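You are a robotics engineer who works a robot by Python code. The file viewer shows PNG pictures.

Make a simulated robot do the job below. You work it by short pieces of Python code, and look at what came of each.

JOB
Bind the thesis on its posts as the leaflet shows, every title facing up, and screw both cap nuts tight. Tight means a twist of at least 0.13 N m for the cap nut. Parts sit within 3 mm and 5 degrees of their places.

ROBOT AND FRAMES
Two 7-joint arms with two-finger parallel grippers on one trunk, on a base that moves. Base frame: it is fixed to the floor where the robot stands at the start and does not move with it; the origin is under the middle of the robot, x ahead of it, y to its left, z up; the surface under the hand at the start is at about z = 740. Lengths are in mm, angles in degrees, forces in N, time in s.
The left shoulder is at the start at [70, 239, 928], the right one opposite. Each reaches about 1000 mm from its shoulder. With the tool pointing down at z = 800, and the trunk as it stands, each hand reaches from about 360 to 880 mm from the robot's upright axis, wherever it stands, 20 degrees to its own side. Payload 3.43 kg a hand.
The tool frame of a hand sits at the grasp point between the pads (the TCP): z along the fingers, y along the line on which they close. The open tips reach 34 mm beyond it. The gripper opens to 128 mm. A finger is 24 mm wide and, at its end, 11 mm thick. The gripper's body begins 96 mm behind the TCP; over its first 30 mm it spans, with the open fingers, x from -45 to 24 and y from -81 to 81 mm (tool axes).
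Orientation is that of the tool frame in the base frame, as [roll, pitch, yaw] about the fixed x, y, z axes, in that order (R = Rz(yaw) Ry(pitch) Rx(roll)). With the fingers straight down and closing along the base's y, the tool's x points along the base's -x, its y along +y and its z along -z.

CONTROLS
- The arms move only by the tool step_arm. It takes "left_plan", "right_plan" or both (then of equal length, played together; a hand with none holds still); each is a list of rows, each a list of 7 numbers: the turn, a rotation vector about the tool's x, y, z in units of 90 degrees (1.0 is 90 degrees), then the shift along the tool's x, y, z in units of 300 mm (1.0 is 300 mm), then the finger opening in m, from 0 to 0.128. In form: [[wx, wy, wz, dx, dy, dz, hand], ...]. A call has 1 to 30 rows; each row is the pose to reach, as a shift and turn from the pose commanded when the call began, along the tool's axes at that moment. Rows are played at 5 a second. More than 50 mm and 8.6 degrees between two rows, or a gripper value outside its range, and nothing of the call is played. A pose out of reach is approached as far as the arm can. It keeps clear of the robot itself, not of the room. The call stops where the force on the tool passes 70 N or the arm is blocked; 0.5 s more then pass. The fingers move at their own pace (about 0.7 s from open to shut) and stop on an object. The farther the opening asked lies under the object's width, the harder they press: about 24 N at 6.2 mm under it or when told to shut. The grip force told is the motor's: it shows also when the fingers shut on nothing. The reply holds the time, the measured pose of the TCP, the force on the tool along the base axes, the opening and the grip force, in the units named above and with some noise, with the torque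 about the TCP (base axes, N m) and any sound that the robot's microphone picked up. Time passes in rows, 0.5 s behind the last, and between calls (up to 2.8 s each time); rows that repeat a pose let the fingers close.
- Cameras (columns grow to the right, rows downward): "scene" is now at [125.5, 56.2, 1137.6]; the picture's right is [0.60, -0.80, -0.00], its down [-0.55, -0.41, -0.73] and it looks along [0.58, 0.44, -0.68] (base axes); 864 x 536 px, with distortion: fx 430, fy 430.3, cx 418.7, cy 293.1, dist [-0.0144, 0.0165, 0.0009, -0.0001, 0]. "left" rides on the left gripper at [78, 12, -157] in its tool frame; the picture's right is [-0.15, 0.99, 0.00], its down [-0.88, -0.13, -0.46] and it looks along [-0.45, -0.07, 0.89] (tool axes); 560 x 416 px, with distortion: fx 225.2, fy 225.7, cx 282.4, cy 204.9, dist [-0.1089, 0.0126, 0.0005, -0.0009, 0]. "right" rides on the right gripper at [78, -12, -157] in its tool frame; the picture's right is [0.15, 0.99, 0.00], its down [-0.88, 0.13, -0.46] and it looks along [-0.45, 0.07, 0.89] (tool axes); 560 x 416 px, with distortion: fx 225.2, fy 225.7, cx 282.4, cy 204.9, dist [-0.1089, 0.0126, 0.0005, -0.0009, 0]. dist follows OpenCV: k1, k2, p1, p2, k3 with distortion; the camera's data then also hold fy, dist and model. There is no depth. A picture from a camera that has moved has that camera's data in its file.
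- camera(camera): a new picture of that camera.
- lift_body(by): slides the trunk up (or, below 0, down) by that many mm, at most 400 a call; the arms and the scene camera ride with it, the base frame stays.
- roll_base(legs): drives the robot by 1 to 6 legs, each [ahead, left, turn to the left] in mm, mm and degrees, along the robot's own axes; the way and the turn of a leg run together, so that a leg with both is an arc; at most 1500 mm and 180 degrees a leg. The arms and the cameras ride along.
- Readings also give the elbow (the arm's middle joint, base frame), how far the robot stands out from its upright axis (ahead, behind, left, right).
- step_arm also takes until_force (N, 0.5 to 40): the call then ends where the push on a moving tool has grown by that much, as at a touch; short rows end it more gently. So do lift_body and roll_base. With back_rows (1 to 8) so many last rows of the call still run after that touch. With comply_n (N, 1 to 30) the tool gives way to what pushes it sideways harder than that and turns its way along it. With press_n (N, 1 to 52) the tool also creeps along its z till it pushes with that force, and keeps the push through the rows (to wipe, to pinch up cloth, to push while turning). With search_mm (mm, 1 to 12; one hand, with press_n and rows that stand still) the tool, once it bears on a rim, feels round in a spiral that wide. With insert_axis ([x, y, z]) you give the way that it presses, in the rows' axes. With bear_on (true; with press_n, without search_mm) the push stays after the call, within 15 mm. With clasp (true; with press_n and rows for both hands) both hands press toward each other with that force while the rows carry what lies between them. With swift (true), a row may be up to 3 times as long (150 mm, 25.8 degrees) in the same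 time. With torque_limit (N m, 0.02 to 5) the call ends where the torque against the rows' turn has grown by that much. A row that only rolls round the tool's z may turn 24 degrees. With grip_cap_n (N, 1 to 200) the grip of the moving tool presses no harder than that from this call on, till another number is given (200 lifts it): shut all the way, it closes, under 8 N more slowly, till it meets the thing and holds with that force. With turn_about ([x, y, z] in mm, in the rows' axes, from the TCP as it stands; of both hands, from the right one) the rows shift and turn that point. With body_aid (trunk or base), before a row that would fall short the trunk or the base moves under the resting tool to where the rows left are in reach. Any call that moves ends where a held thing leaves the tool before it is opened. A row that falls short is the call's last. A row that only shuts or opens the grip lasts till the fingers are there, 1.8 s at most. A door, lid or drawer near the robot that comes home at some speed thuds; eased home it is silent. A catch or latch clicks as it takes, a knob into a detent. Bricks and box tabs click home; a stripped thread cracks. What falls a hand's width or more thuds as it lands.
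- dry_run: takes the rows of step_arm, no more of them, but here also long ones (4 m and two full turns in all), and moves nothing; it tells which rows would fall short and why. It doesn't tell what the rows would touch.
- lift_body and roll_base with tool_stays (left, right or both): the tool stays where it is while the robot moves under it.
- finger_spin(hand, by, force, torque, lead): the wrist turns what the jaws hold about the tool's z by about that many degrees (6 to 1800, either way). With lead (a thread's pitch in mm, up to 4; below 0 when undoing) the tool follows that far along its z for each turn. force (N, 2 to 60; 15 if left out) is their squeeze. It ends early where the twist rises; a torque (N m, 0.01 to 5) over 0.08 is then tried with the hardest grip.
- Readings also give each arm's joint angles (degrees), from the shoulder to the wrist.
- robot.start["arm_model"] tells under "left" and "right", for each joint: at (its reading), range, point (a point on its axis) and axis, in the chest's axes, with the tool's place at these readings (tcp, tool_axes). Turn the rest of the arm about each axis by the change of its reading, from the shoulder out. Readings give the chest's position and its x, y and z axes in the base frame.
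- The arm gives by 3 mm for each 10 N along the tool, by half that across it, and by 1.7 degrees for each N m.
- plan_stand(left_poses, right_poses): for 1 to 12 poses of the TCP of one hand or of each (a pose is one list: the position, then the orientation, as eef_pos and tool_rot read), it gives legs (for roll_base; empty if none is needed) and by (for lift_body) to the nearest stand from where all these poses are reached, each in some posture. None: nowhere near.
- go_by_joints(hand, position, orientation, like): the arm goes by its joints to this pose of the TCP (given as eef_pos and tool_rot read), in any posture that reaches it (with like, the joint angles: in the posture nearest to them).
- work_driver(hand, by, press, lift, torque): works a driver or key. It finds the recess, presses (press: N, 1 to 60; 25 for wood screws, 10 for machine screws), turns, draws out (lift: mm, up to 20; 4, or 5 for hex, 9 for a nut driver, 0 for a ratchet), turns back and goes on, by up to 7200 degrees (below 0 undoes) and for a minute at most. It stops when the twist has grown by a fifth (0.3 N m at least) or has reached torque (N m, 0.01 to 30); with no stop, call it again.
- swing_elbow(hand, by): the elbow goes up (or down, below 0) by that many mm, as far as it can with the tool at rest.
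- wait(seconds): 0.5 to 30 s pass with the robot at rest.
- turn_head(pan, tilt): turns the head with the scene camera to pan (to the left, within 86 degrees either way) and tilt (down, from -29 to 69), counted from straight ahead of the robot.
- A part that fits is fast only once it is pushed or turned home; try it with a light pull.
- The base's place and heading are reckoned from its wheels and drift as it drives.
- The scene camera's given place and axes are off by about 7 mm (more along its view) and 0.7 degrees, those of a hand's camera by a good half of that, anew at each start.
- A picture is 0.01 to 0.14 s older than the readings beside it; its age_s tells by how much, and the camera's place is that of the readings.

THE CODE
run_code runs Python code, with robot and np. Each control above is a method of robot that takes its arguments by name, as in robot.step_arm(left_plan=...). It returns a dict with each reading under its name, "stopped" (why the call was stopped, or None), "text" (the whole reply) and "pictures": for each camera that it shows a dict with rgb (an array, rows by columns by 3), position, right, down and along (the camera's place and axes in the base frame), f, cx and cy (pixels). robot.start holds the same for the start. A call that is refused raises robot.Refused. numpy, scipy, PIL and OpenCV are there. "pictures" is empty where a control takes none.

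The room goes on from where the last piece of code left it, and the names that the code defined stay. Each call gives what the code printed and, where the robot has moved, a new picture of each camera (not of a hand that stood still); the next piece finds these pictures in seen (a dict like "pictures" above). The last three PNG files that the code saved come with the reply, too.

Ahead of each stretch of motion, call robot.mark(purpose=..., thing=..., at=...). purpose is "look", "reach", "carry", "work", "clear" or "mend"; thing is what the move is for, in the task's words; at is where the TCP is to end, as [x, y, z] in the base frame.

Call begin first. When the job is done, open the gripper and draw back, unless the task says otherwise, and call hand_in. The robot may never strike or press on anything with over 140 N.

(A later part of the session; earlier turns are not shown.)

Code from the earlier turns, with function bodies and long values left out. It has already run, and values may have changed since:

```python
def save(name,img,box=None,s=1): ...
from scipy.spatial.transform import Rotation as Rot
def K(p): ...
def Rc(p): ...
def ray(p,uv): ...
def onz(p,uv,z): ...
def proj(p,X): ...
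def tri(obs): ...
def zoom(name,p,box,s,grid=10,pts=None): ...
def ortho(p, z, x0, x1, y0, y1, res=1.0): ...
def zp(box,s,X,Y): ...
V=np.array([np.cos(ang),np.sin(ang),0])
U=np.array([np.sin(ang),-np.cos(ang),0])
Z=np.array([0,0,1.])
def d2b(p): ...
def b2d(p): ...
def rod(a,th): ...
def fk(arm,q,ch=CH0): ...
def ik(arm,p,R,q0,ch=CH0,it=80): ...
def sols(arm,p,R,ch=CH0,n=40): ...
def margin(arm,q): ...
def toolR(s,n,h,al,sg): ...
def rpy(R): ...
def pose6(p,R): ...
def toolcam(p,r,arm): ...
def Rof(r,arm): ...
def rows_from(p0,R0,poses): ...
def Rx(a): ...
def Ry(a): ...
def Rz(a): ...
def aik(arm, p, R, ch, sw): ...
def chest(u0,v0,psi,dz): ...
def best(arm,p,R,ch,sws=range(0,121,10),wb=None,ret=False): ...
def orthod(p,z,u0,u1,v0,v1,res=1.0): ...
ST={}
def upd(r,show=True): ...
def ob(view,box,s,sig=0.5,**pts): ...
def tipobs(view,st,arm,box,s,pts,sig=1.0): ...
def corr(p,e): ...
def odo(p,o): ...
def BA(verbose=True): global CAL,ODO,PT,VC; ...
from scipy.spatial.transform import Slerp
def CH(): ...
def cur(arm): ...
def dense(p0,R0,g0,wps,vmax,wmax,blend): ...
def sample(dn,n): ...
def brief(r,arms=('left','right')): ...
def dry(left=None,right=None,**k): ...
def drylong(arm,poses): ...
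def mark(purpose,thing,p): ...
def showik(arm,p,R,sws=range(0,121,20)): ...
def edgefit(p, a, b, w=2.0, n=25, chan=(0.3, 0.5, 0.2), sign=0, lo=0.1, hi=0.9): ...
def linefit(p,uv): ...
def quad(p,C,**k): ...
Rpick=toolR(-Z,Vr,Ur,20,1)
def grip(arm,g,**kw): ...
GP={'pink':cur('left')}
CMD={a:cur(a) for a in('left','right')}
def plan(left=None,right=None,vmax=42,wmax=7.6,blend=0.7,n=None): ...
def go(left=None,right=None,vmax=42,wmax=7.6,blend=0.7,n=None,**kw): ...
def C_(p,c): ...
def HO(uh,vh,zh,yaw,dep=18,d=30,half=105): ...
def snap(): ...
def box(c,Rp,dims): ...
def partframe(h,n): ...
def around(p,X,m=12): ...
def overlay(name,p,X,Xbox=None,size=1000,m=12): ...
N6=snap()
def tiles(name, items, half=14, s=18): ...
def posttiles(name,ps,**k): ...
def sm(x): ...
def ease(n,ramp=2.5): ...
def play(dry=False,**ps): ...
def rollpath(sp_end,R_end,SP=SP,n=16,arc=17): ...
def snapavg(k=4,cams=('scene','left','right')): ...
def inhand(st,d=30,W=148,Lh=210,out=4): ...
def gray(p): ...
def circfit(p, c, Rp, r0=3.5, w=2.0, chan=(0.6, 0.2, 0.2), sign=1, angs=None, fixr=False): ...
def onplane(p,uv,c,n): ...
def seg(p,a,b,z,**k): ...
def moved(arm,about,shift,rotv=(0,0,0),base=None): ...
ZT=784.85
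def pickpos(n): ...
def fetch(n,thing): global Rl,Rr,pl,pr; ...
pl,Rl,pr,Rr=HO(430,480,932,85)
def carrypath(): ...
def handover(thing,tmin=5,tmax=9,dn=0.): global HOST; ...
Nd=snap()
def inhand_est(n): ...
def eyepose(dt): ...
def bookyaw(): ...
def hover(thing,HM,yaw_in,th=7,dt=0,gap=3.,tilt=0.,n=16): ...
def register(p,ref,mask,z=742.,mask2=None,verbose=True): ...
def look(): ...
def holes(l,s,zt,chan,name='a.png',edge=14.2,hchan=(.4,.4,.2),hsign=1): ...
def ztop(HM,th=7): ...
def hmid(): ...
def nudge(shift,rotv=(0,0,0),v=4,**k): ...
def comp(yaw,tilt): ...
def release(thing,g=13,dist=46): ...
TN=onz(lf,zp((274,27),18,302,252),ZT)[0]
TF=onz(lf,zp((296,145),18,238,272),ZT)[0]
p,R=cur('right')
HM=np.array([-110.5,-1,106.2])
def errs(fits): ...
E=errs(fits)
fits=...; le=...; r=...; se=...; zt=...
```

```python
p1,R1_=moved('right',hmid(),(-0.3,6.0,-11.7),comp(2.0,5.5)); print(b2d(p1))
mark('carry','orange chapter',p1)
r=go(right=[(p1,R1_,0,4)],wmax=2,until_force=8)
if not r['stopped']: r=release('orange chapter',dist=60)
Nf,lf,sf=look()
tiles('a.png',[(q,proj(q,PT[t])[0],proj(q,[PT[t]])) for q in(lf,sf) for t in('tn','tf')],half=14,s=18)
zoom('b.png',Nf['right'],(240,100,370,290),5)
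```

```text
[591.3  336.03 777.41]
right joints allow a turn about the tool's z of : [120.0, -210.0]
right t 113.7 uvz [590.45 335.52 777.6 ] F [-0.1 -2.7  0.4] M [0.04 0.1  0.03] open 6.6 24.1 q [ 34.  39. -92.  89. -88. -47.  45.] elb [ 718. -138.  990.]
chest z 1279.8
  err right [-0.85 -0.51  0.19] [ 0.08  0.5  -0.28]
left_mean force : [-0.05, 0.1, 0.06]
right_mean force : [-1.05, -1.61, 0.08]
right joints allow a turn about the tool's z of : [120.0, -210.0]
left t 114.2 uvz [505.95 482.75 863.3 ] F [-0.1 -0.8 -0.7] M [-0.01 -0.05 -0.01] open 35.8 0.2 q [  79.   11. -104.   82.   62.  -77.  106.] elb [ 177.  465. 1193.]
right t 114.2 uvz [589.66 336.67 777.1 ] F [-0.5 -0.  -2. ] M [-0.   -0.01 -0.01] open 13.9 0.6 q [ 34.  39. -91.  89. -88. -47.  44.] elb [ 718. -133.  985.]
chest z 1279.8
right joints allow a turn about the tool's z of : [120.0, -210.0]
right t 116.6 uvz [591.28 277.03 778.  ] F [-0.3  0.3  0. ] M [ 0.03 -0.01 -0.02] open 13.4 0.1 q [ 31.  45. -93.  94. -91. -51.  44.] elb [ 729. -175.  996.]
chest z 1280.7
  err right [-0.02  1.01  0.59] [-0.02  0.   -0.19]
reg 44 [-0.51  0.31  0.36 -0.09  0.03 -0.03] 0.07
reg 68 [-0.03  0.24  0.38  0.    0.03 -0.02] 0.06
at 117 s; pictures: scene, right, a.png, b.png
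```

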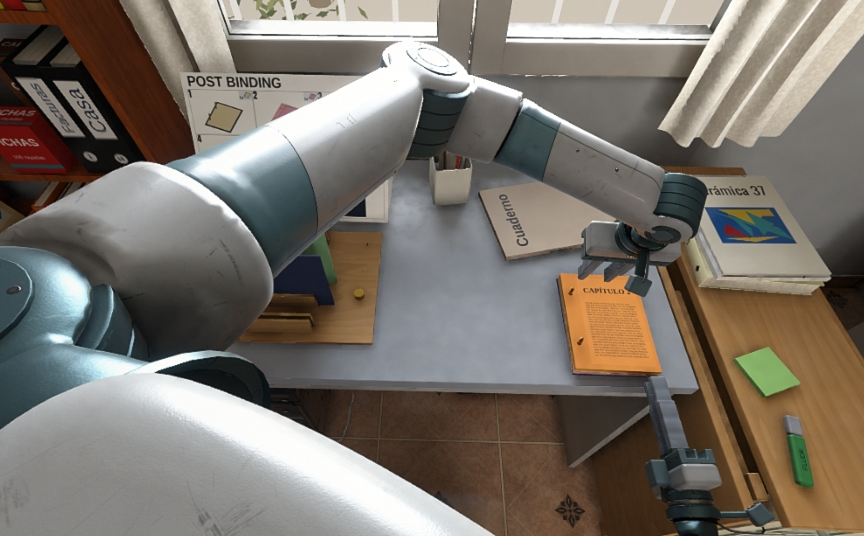

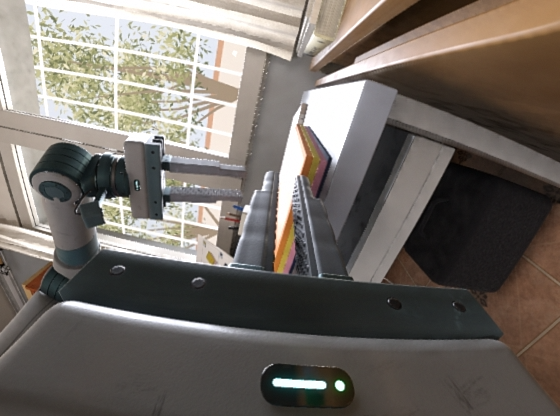

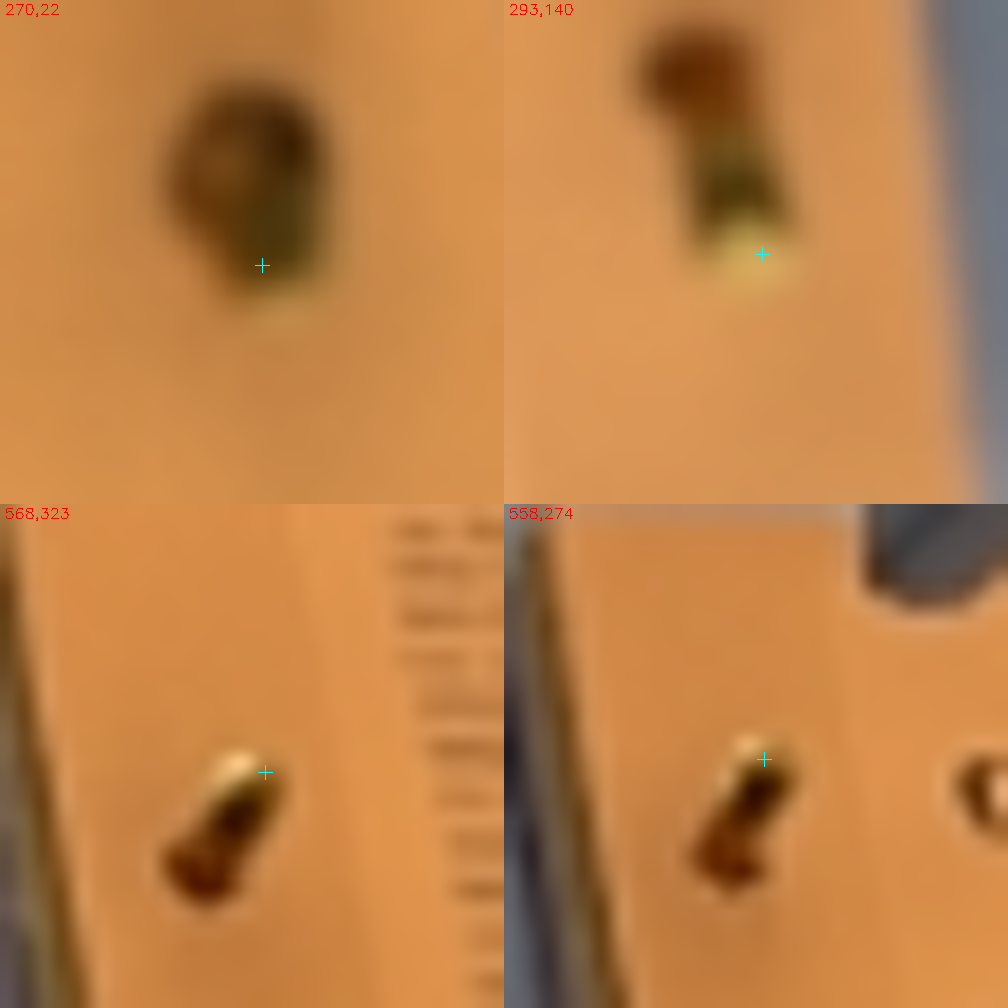

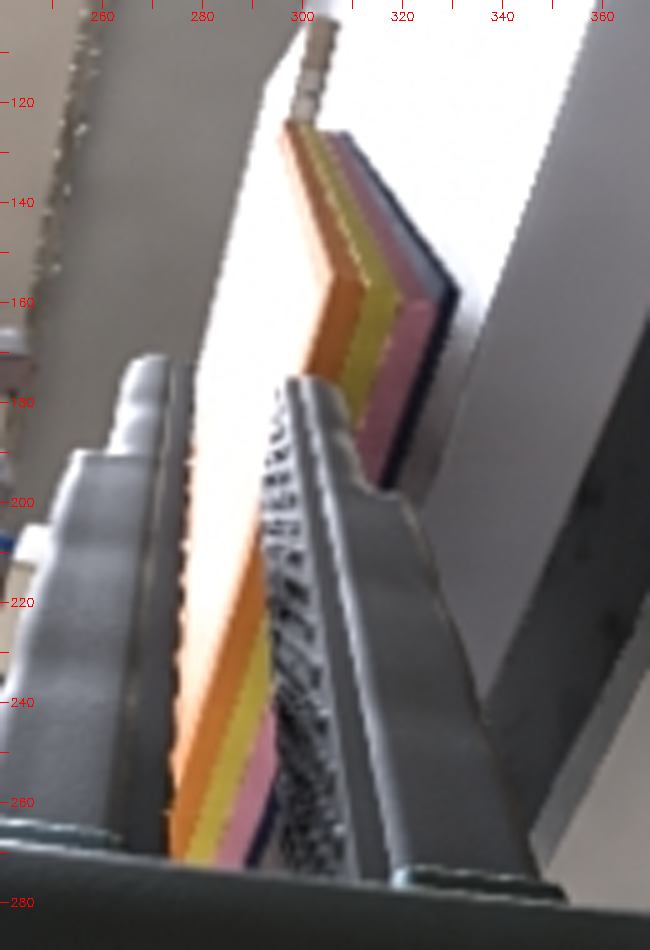

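```python
TN=onz(lf,zp((270,22),18,267,248),ZT)[0]; TF=onz(lf,zp((293,140),18,248,256),ZT)[0]
print(b2d(TN),b2d(TF),np.linalg.norm(TF-TN), b2d(onz(sf,[zp((568,323),18,255,274),zp((558,274),18,264,256)],ZT)),bookyaw())
REF={'left':lf,'scene':sf}
r=fetch('green','green chapter')
```

```text
[480.87 386.17 784.85] [481.85 496.06 784.85] 109.88671464813736 [[480.09 386.09 784.85]
 [481.62 495.93 784.85]] -0.510364150986812
22 every row is in reach
left joints allow a turn about the tool's z of : [120.0, -220.0]
right joints allow a turn about the tool's z of : [360.0, -110.0]
left t 122.3 uvz [-97.86 523.24 884.1 ] F [ 1.   0.8 -1.1] M [ 0.05 -0.02  0.  ] open 44.6 0.0 q [  94.   96. -122.  109.   97.  -50.  -52.] elb [-375.  291. 1264.]
right t 122.3 uvz [413.86 312.74 903.3 ] F [ 0.3  0.5 -0.6] M [-0.02  0.01  0.01] open 40.9 0.0 q [ 34.  31. -98. 119. -62. -68. -84.] elb [684. -95. 963.]
chest z 1281.0
  err left [-0.52  0.37  1.79] [-0.19  0.1   0.25]
  err right [-1.41  1.09  1.3 ] [ 0.07  0.07 -0.  ]
at 122 s; pictures: scene, right, left
```

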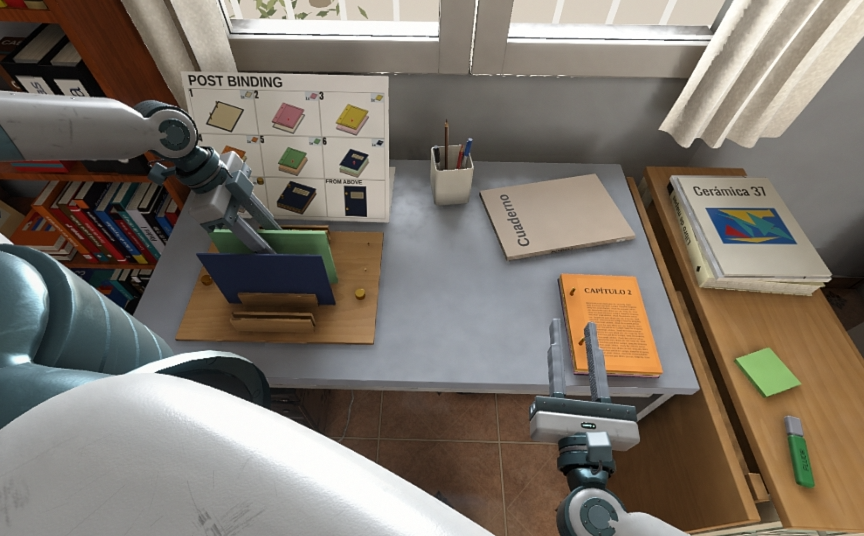

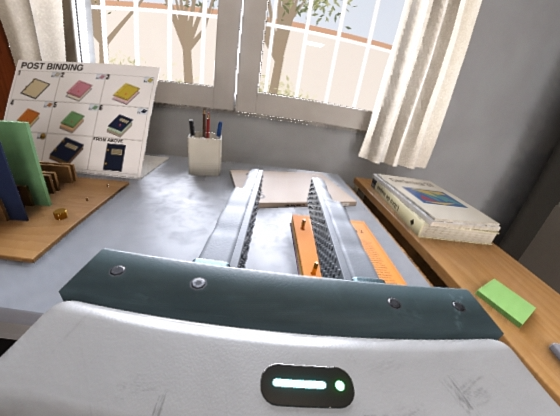

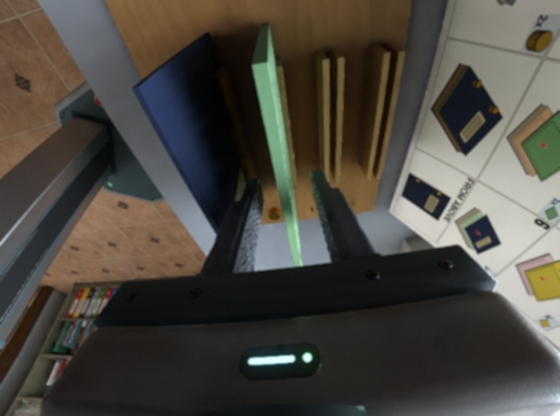

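```python
r=grip('left',0); GP['green']=cur('left'); ok=False
if 5<ST['left_opening']<9:
    mark('carry','green chapter',pl)
    La=robot.camera(camera='left')['pictures']['left']
    r=go(left=carrypath(),wmax=7.2)
    Lb=robot.camera(camera='left')['pictures']['left']
    save('a.png',np.hstack([p['rgb'][0:220,230:320] for p in(La,Lb)]),None,4)
```

```text
left_mean force : [0.18, 0.37, 0.19]
right_mean force : [-0.23, 0.0, -0.27]
left joints allow a turn about the tool's z of : [120.0, -220.0]
left t 123.1 uvz [-97.91 523.46 883.6 ] F [0.7 0.3 2. ] M [ 0.08  0.03 -0.05] open 6.6 24.0 q [  94.   96. -122.  109.   97.  -50.  -52.] elb [-375.  291. 1264.]
right t 123.1 uvz [413.91 312.52 903.1 ] F [-1.2 -0.2  0. ] M [ 0.    0.   -0.02] open 40.9 0.0 q [ 34.  31. -98. 119. -62. -68. -84.] elb [684. -95. 963.]
chest z 1281.0
left joints allow a turn about the tool's z of : [290.0, -90.0]
left t 128.8 uvz [430.51 477.15 913.7 ] F [ 0.9  0.6 -0.6] M [-0.06 -0.    0.  ] open 6.6 23.9 q [  84.   20. -104.  100.   62.  -82.  112.] elb [ 113.  489. 1231.]
chest z 1280.9
  err left [ 0.78  0.14 -0.3 ] [0.01 0.09 0.03]
at 129 s; pictures: scene, right, left, a.png
```

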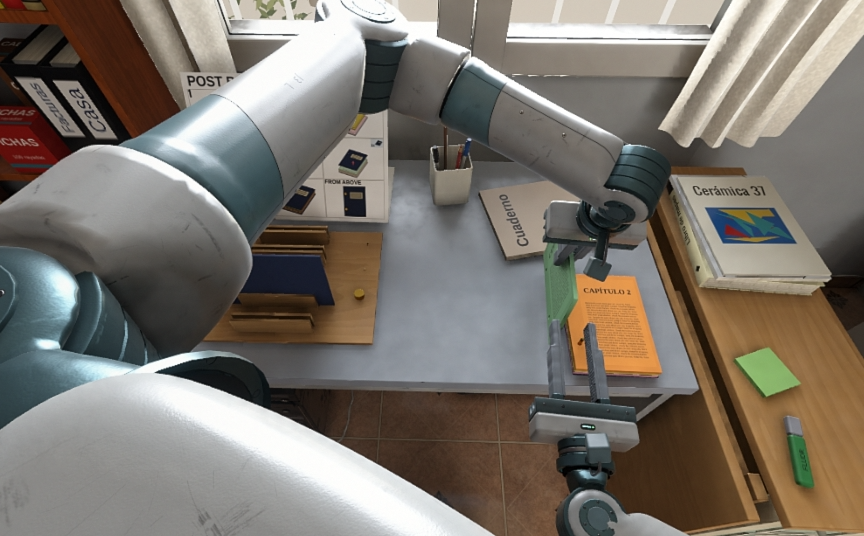

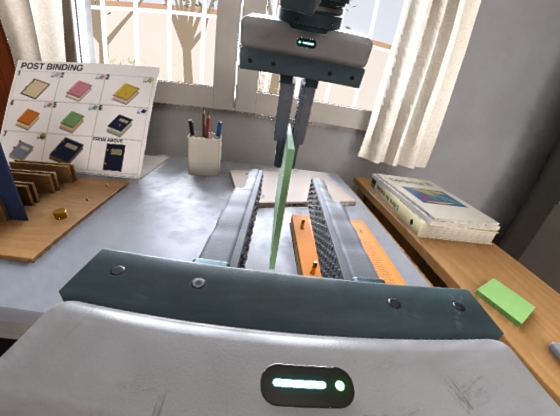

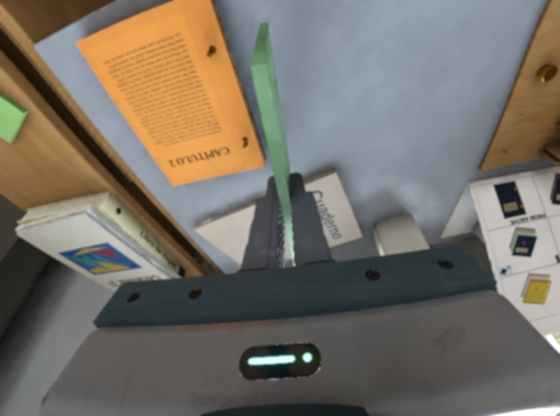

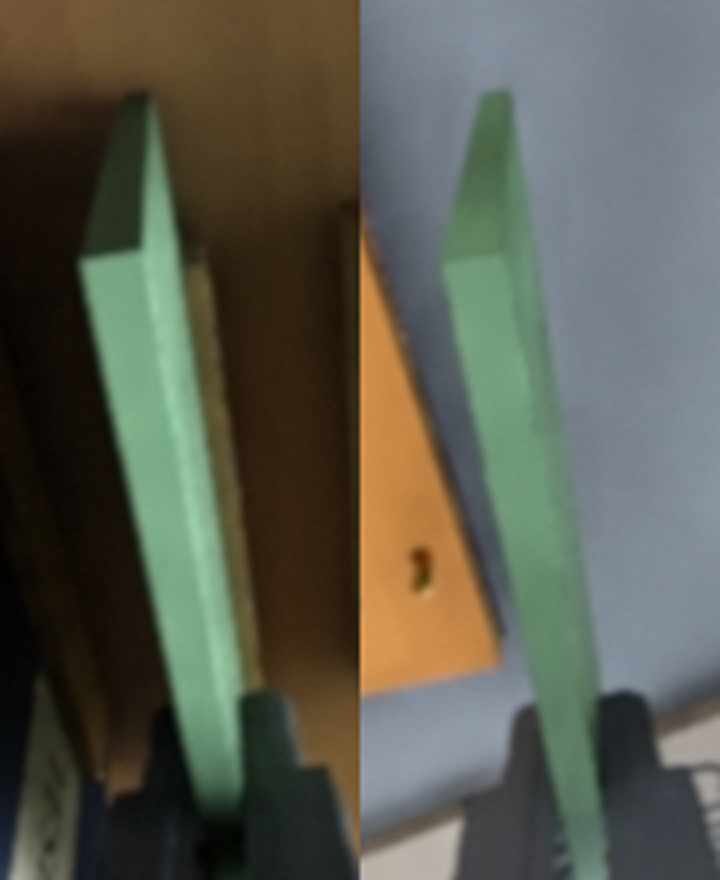

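```python
ok=handover('green chapter',dn=-0.8); print(ok)
if ok:
    HM,RP=inhand_est('green'); yi=-np.degrees(np.arctan2(RP[0,1],RP[2,1])); print(HM,yi)
    HM=np.array([HM[0]+0.2,-1,HM[2]+0.8])
    r=hover('green chapter',HM,yi+0.3,dt=-1.5,tilt=3,gap=2.5)
    Ne,le,se=look(); zt=ztop(HM); print(zt)
    fits=holes(le,se,zt,(0,1,-1),hchan=(.3,.6,.1))
```

```text
right joints allow a turn about the tool's z of : [360.0, -120.0]
right t 131.0 uvz [423.23 371.47 903.  ] F [ 0.1 -0.6 -0.2] M [ 0.    0.   -0.03] open 25.7 0.0 q [ 38.  27. -95. 113. -58. -64. -83.] elb [676. -53. 968.]
chest z 1280.9
  err right [1.93 0.12 1.  ] [0.11 0.17 0.2 ]
left_mean force : [0.4, -0.42, -1.64]
right_mean force : [-0.69, 0.41, 0.34]
right joints allow a turn about the tool's z of : [360.0, -120.0]
left t 131.6 uvz [431.2  478.21 912.9 ] F [ 1.5 -1.  -1.8] M [-0.01 -0.01  0.02] open 6.7 23.7 q [  84.   20. -104.  100.   62.  -82.  112.] elb [ 110.  488. 1228.]
right t 131.6 uvz [422.19 370.37 904.  ] F [-2.   1.1 -0.4] M [ 0.03 -0.    0.11] open 6.2 24.1 q [ 39.  27. -96. 113. -57. -65. -83.] elb [676. -48. 967.]
chest z 1279.0
left_mean force : [0.29, -0.51, -0.5]
right_mean force : [-0.47, 0.87, 0.0]
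left joints allow a turn about the tool's z of : [290.0, -90.0]
left t 132.2 uvz [430.49 480.21 912.3 ] F [ 0.2 -0.7  0.1] M [0. 0. 0.] open 35.6 0.1 q [  84.   21. -104.  100.   62.  -82.  112.] elb [ 112.  490. 1228.]
right t 132.2 uvz [423.44 370.09 903.1 ] F [0.7 0.3 0.5] M [-0.17  0.03  0.  ] open 6.2 23.6 q [ 39.  27. -96. 113. -56. -65. -83.] elb [681. -52. 970.]
chest z 1279.0
left joints allow a turn about the tool's z of : [290.0, -80.0]
left t 133.7 uvz [431.02 479.23 977.4 ] F [ 0.8  1.2 -0.8] M [-0.02 -0.04 -0.02] open 35.6 0.0 q [  89.   22. -101.  103.   68.  -86.  111.] elb [ 104.  496. 1269.]
chest z 1279.3
  err left [ 1.29  2.22 -2.6 ] [-0.29  0.12  0.13]
True
[-112.48    0.36  111.5 ] 0.1392797602145696
every row is in reach [13. 16. 21. 39. 59. 74. 80. 77. 68. 54. 40. 29. 23. 25. 30. 33.]
left joints allow a turn about the tool's z of : [280.0, -120.0]
right joints allow a turn about the tool's z of : [120.0, -210.0]
right t 138.0 uvz [590.83 329.15 795.5 ] F [-0.4  0.3  0.5] M [-0.17 -0.1   0.01] open 6.2 24.5 q [ 28.  41. -81.  93. -90. -41.  43.] elb [ 714. -167.  980.]
left t 138.0 uvz [504.24 484.08 864.6 ] F [ 0.   0.3 -0.6] M [-0.03  0.03 -0.04] open 35.6 0.1 q [  79.   11. -104.   82.   63.  -78.  106.] elb [ 178.  462. 1192.]
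chest z 1279.9
  err right [-1.82  1.69 -0.23] [-0.1  -0.1  -0.01]
  err left [-0.76  1.28 -0.16] [0.13 0.41 0.39]
reg 50 [-0.3  -0.22 -0.   -0.19  0.08 -0.03] 0.06
reg 71 [-0.01 -0.4   0.53 -0.05  0.04 -0.03] 0.08
793.7310976372344
hole-post [-0.44 -1.54] (3.5, 0.06)
hole-post [-0.24 -2.68] (3.5, 0.11)
spine: yaw err -0.03 deg, offset -0.23 mm 25
at 138 s; pictures: scene, right, left, a.png
```

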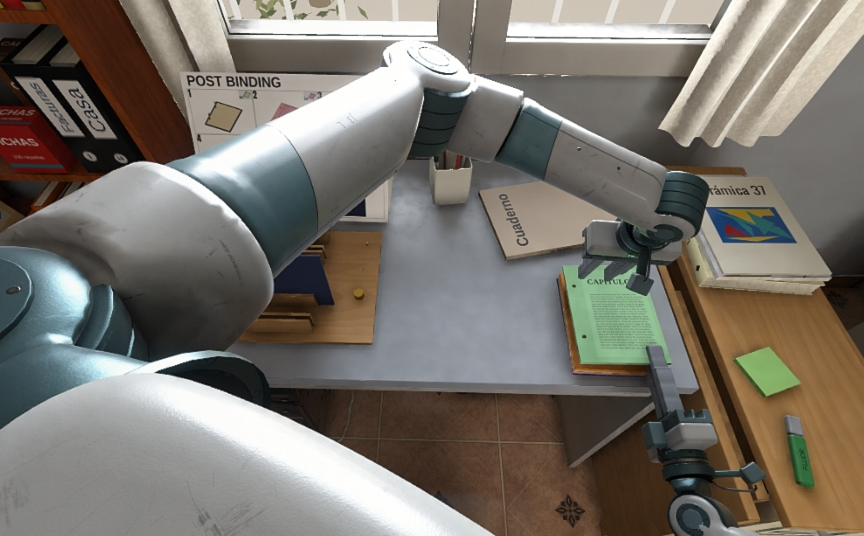

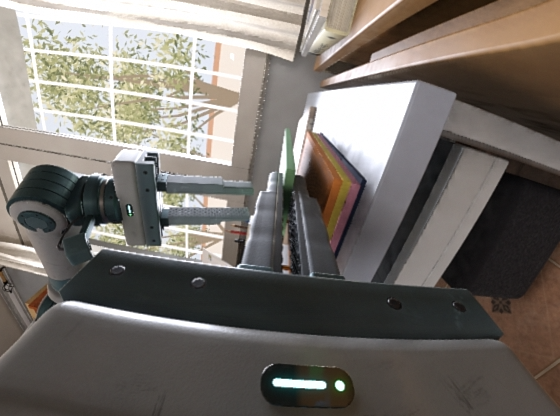

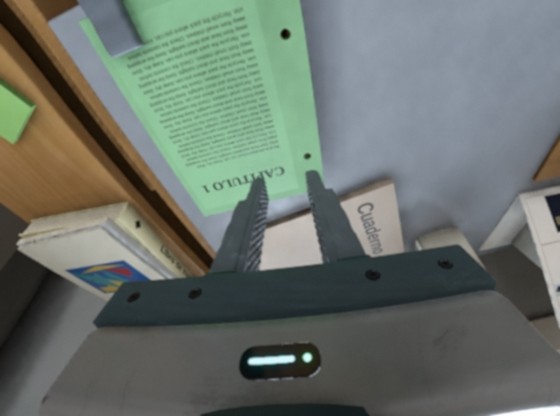

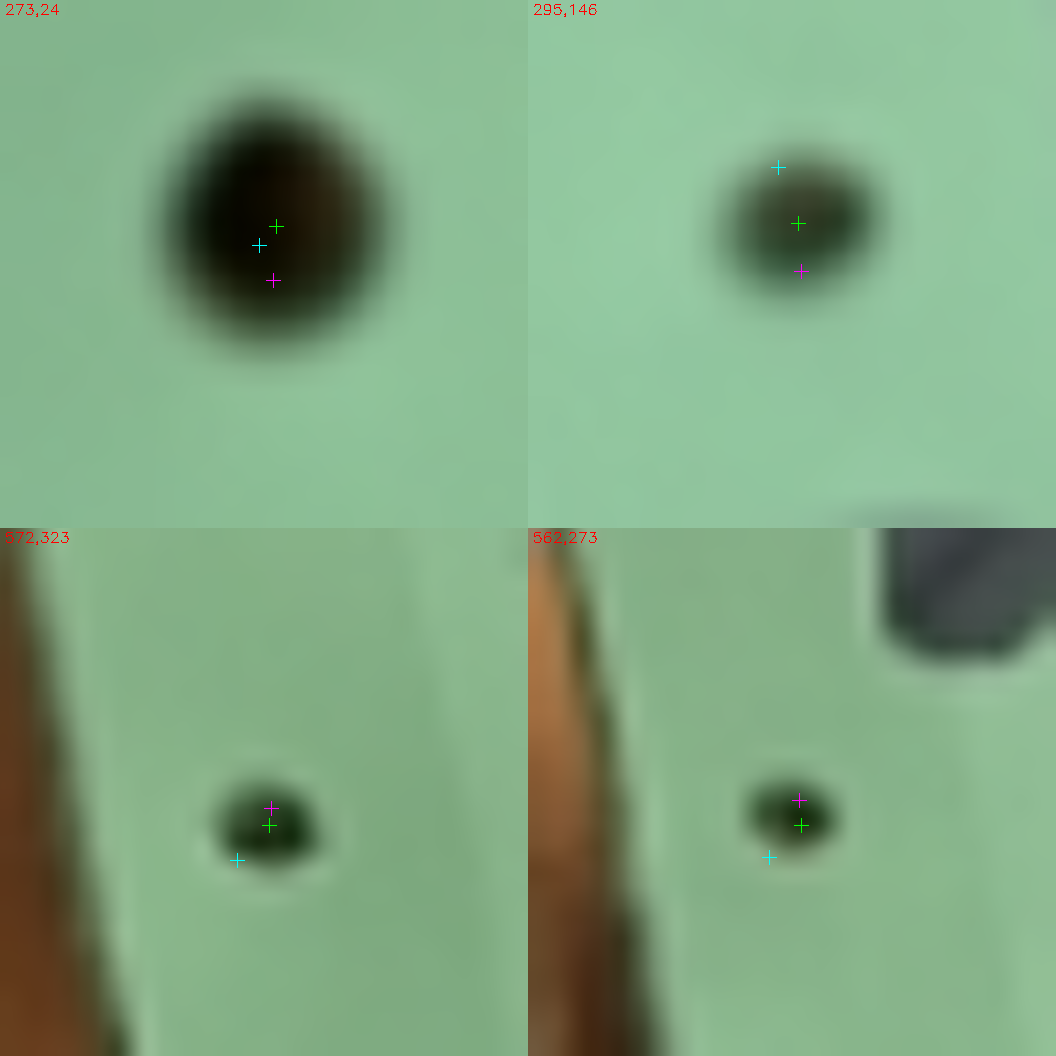

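```python
HM=np.array([-111.3,-1,108.8])
r=nudge((-0.2,1.9,-1.2))
Ne,le,se=look(); zt=ztop(HM); print(zt)
fits=holes(le,se,zt,(0,1,-1),hchan=(.3,.6,.1)); E=errs(fits)
if abs(E[:,0]+.3).max()<0.8 and abs(E[0,1]-.2)<0.9:
    r=nudge((-(E[:,0].mean()+.3)*0.7-0.2,-(E[0,1]-.2)*0.9,-9),(0,-1,0),v=3,until_force=2.5)
    Ne,le,se=look(); zt=ztop(HM); print(zt)
    fits=holes(le,se,zt,(0,1,-1),'b.png',hchan=(.3,.6,.1))
```

```text
right joints allow a turn about the tool's z of : [120.0, -210.0]
right t 138.8 uvz [591.53 329.07 794.8 ] F [ 0.3 -0.1  0.1] M [-0.18 -0.07 -0.04] open 6.2 24.1 q [ 28.  41. -81.  93. -90. -41.  43.] elb [ 712. -167.  980.]
chest z 1279.9
  err right [-0.92 -0.29  0.27] [-0.1  -0.1   0.09]
reg 50 [-0.2  -0.23 -0.01 -0.19  0.08 -0.03] 0.06
reg 71 [ 0.05 -0.32  0.46 -0.04  0.03 -0.03] 0.07
793.0899494122508
hole-post [-0.61 -0.31] (3.5, 0.04)
hole-post [-0.43 -0.99] (3.5, 0.27)
spine: yaw err -0.02 deg, offset -0.46 mm 25
right joints allow a turn about the tool's z of : [120.0, -260.0]
right t 140.4 uvz [591.73 330.9  788.7 ] F [ 0.5 -0.8  0.8] M [-0.15 -0.04  0.01] open 6.2 24.2 q [ 28.  40. -82.  92. -91. -41.  43.] elb [ 710. -164.  975.]
chest z 1279.9
  err right [-0.57  1.08  1.26] [-0.31  0.2  -0.02]
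reg 51 [-0.15 -0.25  0.09 -0.19  0.07 -0.03] 0.06
reg 73 [ 0.11 -0.45  0.36 -0.05  0.03 -0.03] 0.07
785.2530822551546
hole-post [-0.5  0.5] (3.5, 0.09)
hole-post [-0.36 -0.83] (3.5, 0.07)
spine: yaw err -0.01 deg, offset -0.36 mm 25
at 140 s; pictures: scene, right, a.png, b.png
```

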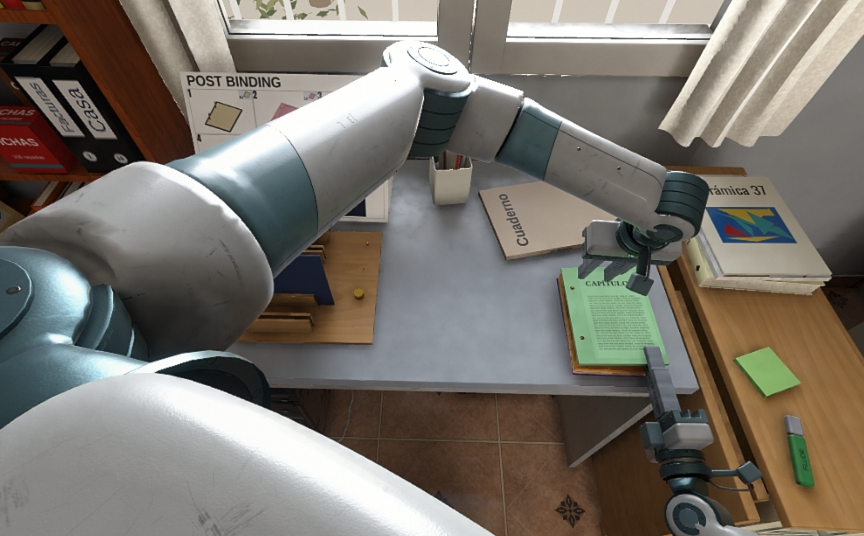

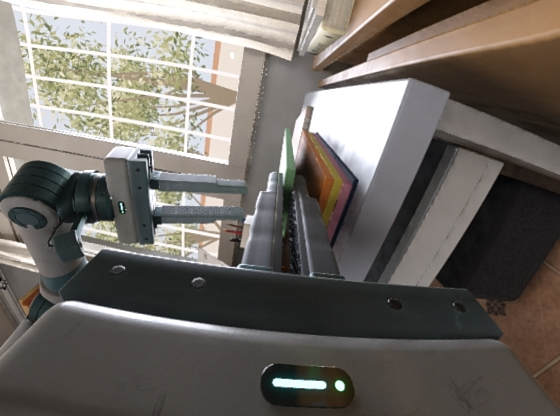

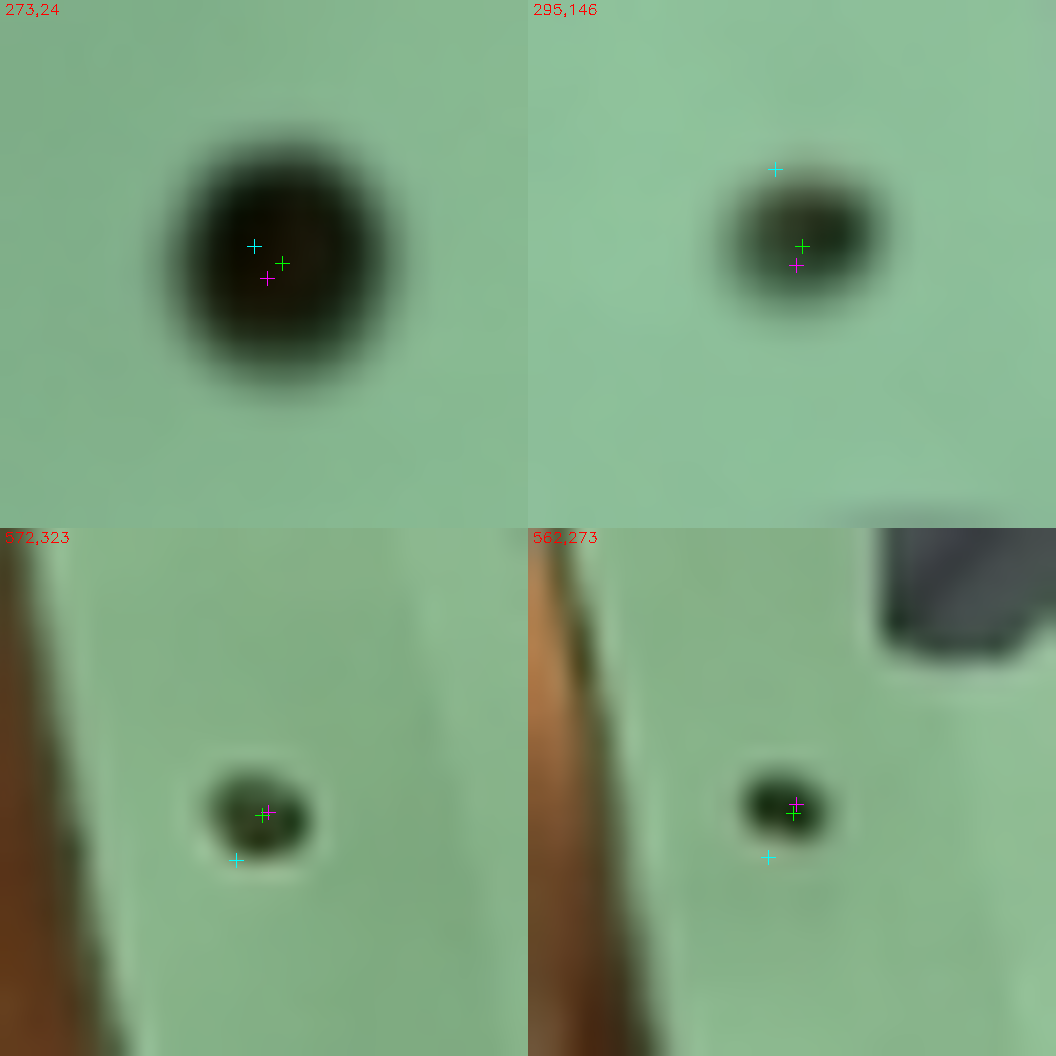

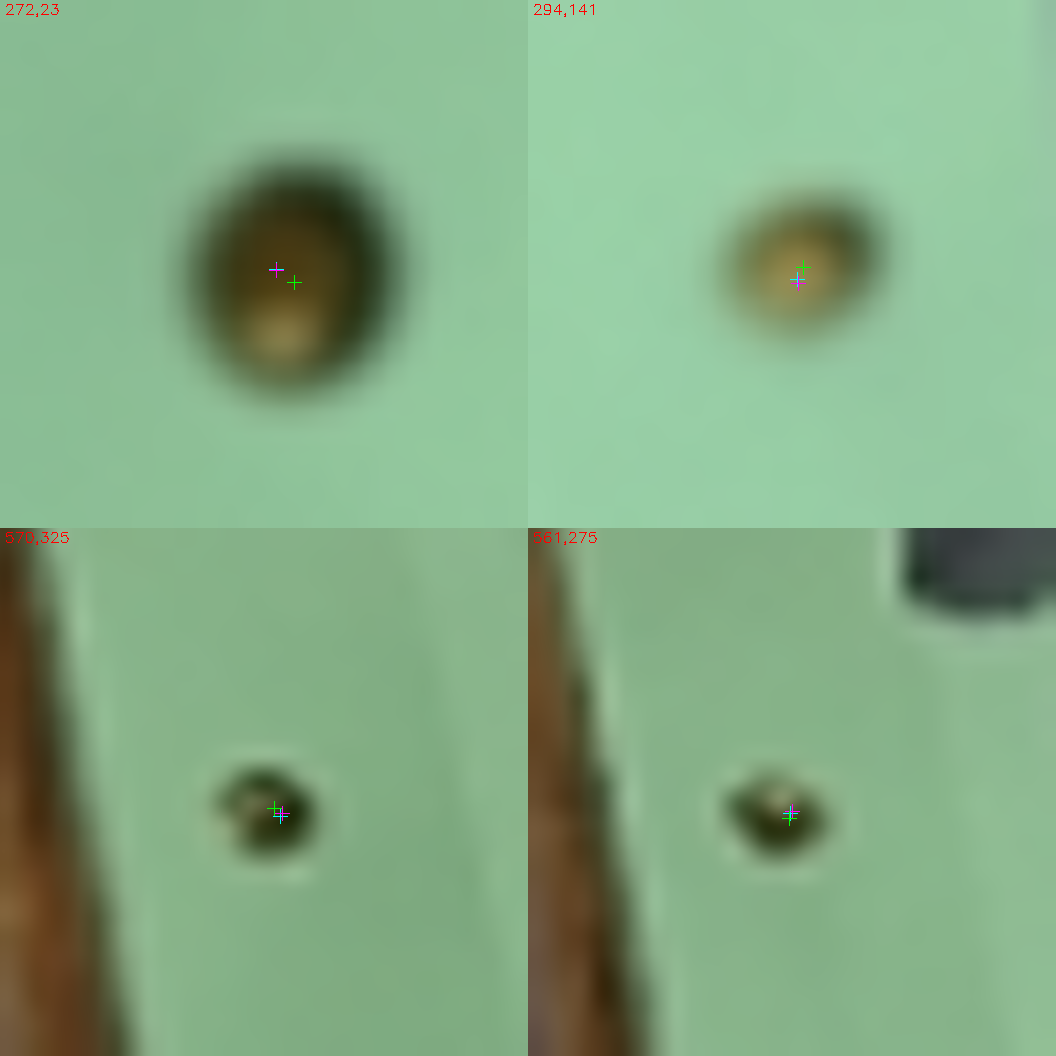

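```python
p1,R1_=moved('right',hmid(),(0,-0.3,-8.5),comp(0,3)); print(b2d(p1))
mark('carry','green chapter',p1)
r=go(right=[(p1,R1_,0,3)],wmax=1.5,until_force=4)
def release2(thing,g=13,du=54,dv=-8):
    p,R=CMD['right']; q=p+du*U+dv*V; mark('clear',thing,q)
    r=grip('right',g)
    global NR; NR=snap()
    return go(right=[(q,R,g,8)])
if not r['stopped']: r=release2('green chapter')
Nf,lf,sf=look()
tiles('a.png',[(q,proj(q,PT[t])[0],proj(q,[T])) for q in(lf,sf) for t,T in(('tn',TN),('tf',TF))],half=14,s=18)
save('b.png',np.hstack([p['right']['rgb'][100:290,240:370] for p in(NR,Nf)]),None,5)
```

```text
[591.8  329.51 784.68]
right joints allow a turn about the tool's z of : [130.0, -210.0]
right t 142.0 uvz [592.42 329.4  784.9 ] F [ 0.5  0.5 -0.3] M [-0.19 -0.05 -0.05] open 6.2 23.6 q [ 28.  40. -82.  91. -91. -41.  41.] elb [ 708. -160.  972.]
chest z 1279.9
  err right [ 0.62 -0.11  0.22] [-0.15  0.1  -0.11]
left_mean force : [0.15, 0.38, 0.25]
right_mean force : [-0.09, -0.4, -0.41]
right joints allow a turn about the tool's z of : [130.0, -210.0]
left t 142.5 uvz [504.19 484.3  864.5 ] F [ 0.1  0.7 -0.8] M [-0.   -0.03  0.  ] open 35.6 0.0 q [  79.   11. -104.   82.   63.  -78.  106.] elb [ 181.  460. 1192.]
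right t 142.5 uvz [592.52 329.6  785.2 ] F [-0.1 -0.6  0.2] M [-0.01  0.    0.02] open 13.9 0.9 q [ 28.  40. -82.  91. -92. -42.  41.] elb [ 707. -160.  976.]
chest z 1279.9
right joints allow a turn about the tool's z of : [120.0, -260.0]
right t 144.9 uvz [644.96 321.34 784.7 ] F [-0.3 -0.8  0. ] M [ 0.01 -0.01 -0.01] open 13.5 0.1 q [ 31.  44. -84.  87. -97. -42.  51.] elb [ 728. -165.  996.]
chest z 1279.9
  err right [-0.84 -0.17  0.02] [ 0.15  0.1  -0.08]
reg 49 [-0.21 -0.34  0.01 -0.2   0.08 -0.03] 0.06
reg 75 [ 0.01 -0.44  0.52 -0.04  0.03 -0.03] 0.08
at 145 s; pictures: scene, right, a.png, b.png
```

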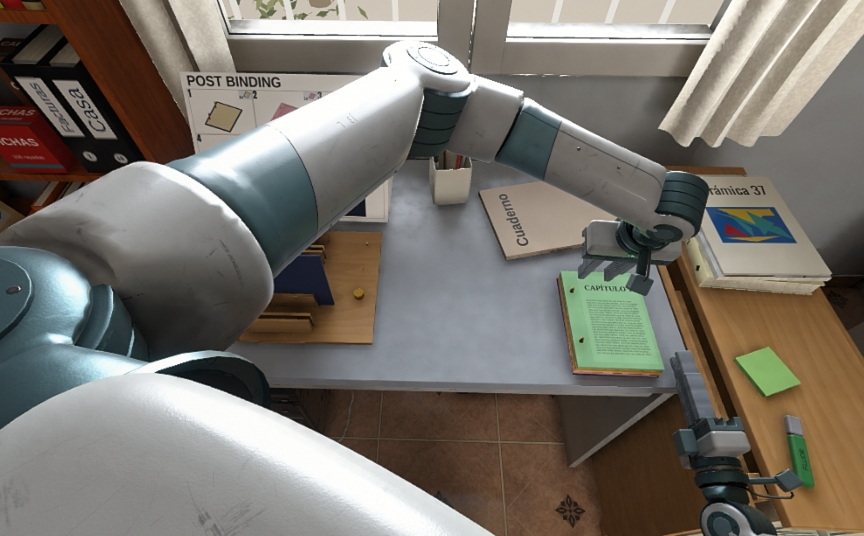

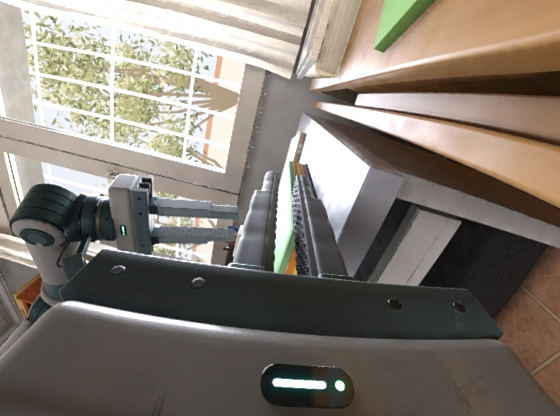

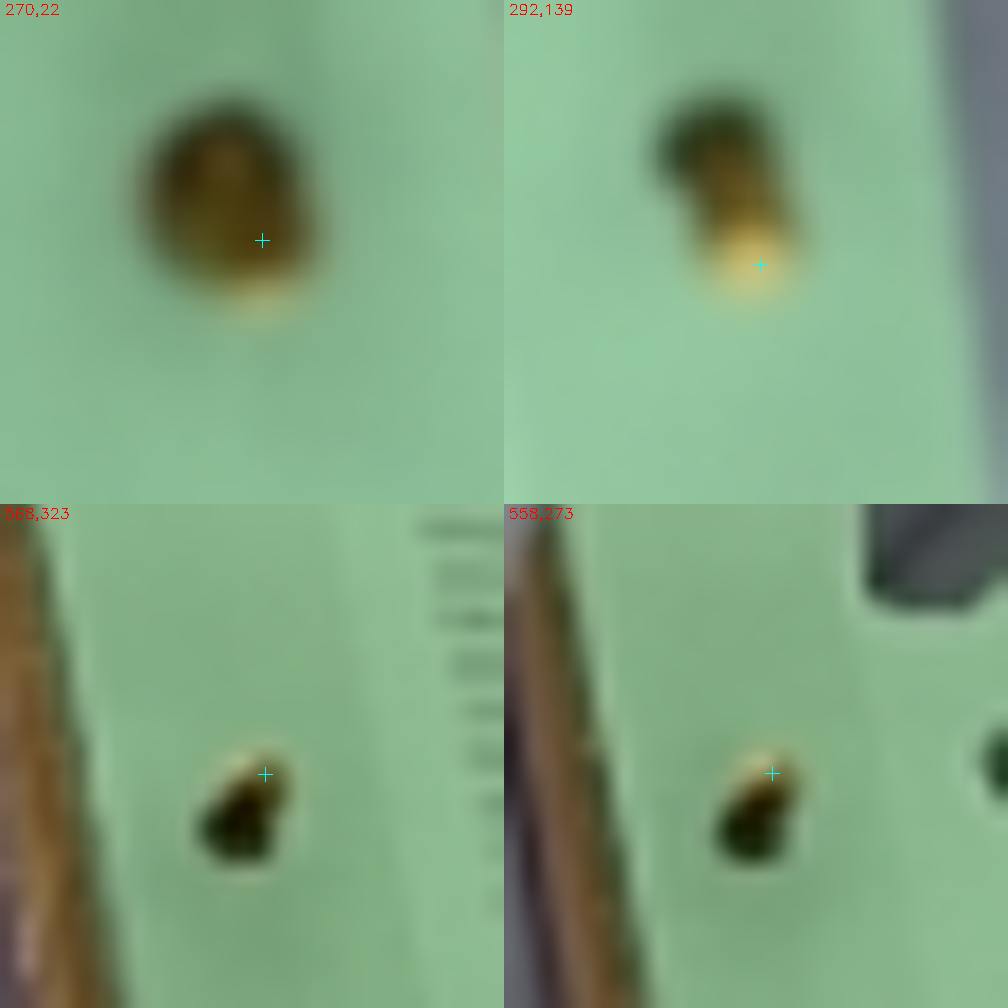

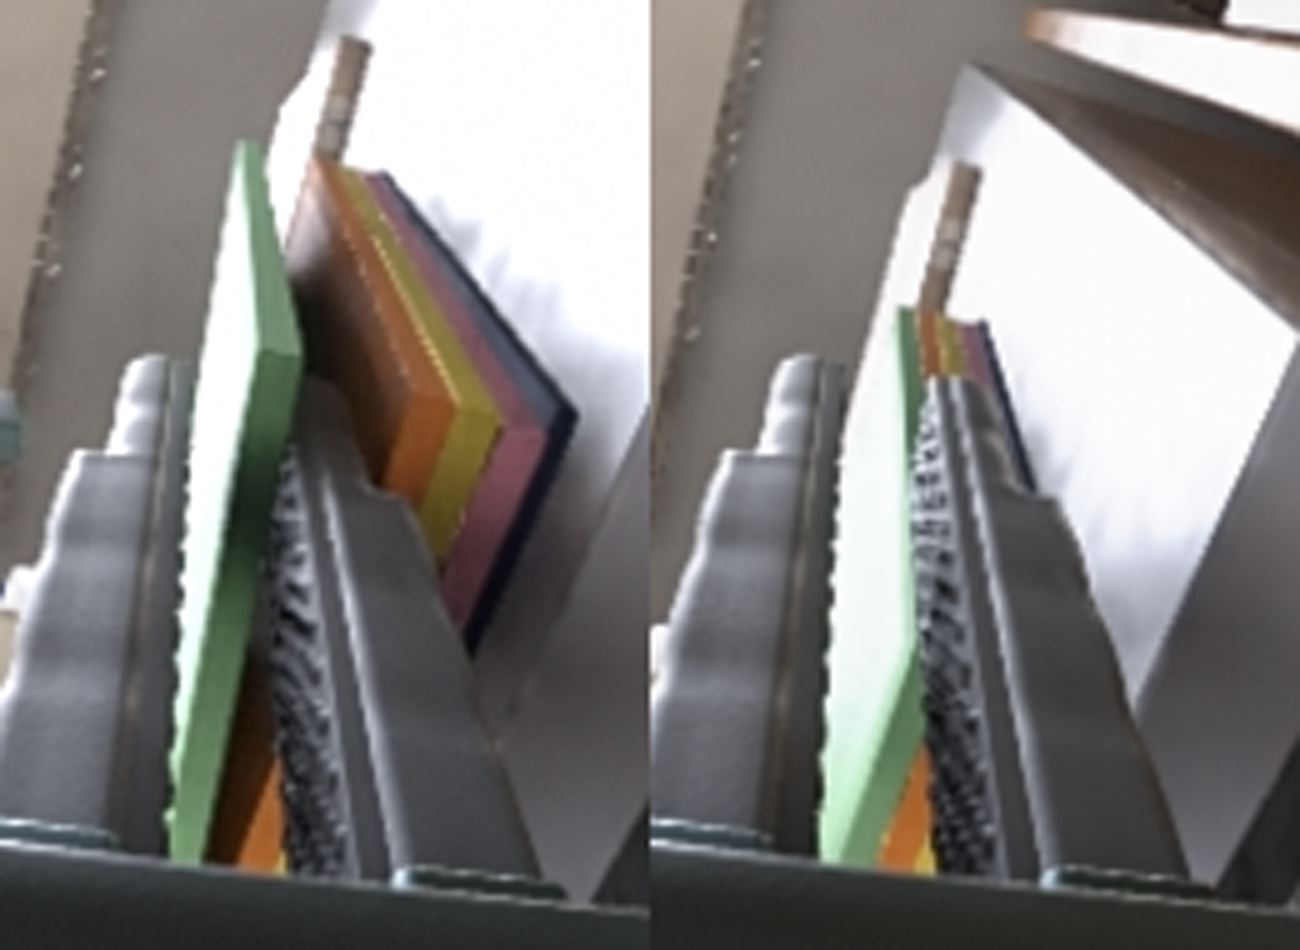

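```python
TN=onz(lf,zp((270,22),18,253,243),ZT)[0]; TF=onz(lf,zp((292,139),18,249,265),ZT)[0]
print(b2d(TN),b2d(TF),np.linalg.norm(TF-TN),bookyaw())
REF={'left':lf,'scene':sf}; GREEN=(Nf,lf,sf)
def fetch(n,thing):
    pk=pickpos(n); pL,RL=CMD['left']; pR,RR=CMD['right']
    mid_=Slerp([0,1],Rot.from_matrix([RL,Rpick]))(0.62).as_matrix(); pm=pL+(pk-pL)*0.62; pm[2]=975
    L=[(pm,mid_,44),(pk+95*Z,Rpick,44),(pk+55*Z,Rpick,44,22),(pk,Rpick,44,24)]
    R=[(pR+32*Z-12*V-8*U,RR,14),(pr-60*Rr[:,2],Rr,40)]
    pls,ps=plan(left=L,right=R); t=robot.dry_run(**pls)['text']; print(len(ps['left']),t)
    if 'every row' not in t: return
    mark('reach',thing,pk)
    return go(left=L,right=R)
pl,Rl,pr,Rr=HO(430,480,932,85,d=27,half=108)
r=fetch('blue','front cover')
```

```text
[481.28 386.2  784.85] [482.27 495.95 784.85] 109.74947784367272 -0.5161269244426376
22 every row is in reach
left joints allow a turn about the tool's z of : [120.0, -220.0]
right joints allow a turn about the tool's z of : [360.0, -110.0]
left t 150.7 uvz [-98.8 466.8 883. ] F [-0.5 -0.4 -0.1] M [ 0.03 -0.02  0.  ] open 45.0 0.2 q [  95.  102. -124.  118.   90.  -50.  -47.] elb [-396.  253. 1258.]
right t 150.7 uvz [412.83 308.44 905.6 ] F [0.1 0.8 0. ] M [-0.01  0.01  0.01] open 40.6 0.2 q [ 30.  32. -92. 120. -63. -64. -87.] elb [ 673. -114.  950.]
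chest z 1279.7
  err left [-1.65 -0.98 -1.44] [ 0.   -0.2   0.32]
  err right [-2.18 -0.22  0.6 ] [ 0.09  0.29 -0.  ]
at 151 s; pictures: scene, right, left
```

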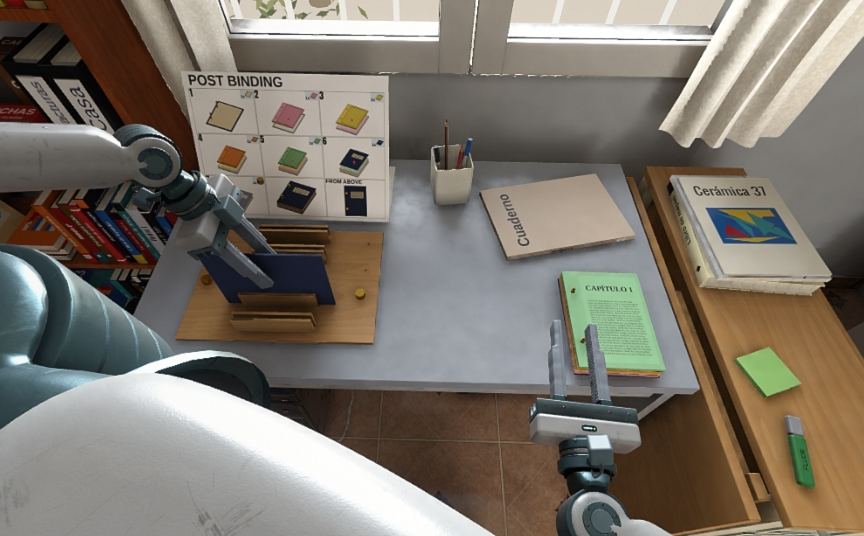

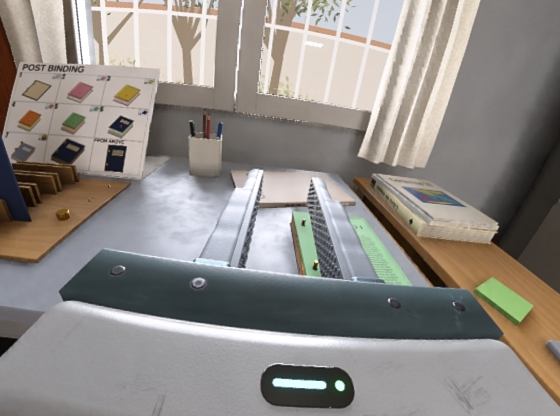

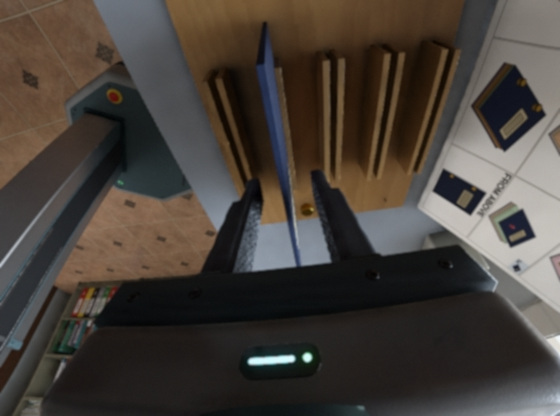

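```python
S_g=seen['scene']; L_b=seen['left']; R_g=seen['right']
r=grip('left',0); GP['blue']=cur('left'); ok=False
if 1<ST['left_opening']<6:
    mark('carry','front cover',pl)
    La=robot.camera(camera='left')['pictures']['left']
    r=go(left=carrypath(),wmax=7.2)
    Nb_=snap(); Lb=Nb_['left']
    save('a.png',np.hstack([p['rgb'][0:220,230:320] for p in(La,Lb)]),None,4)
```

```text
left_mean force : [0.45, 0.36, -0.07]
right_mean force : [0.12, 0.13, -0.21]
left joints allow a turn about the tool's z of : [120.0, -220.0]
left t 151.5 uvz [-98.77 467.08 884.3 ] F [-0.2  0.7  0.4] M [ 0.15 -0.02 -0.06] open 3.8 23.5 q [  95.  102. -124.  118.   90.  -50.  -47.] elb [-396.  253. 1258.]
right t 151.5 uvz [413.3  308.17 905.1 ] F [-0.3  0.5  0.2] M [-0.   -0.03  0.02] open 40.6 0.1 q [ 30.  32. -92. 120. -63. -64. -87.] elb [ 673. -114.  950.]
chest z 1279.7
left joints allow a turn about the tool's z of : [290.0, -90.0]
left t 157.2 uvz [430.2  478.18 913.  ] F [-0.4 -0.1 -0.7] M [0.04 0.03 0.01] open 3.8 23.9 q [  82.   21. -102.  100.   60.  -84.  111.] elb [ 108.  493. 1217.]
chest z 1280.5
  err left [ 0.46  1.17 -1.  ] [-0.12 -0.18  0.03]
at 157 s; pictures: scene, left, a.png
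```

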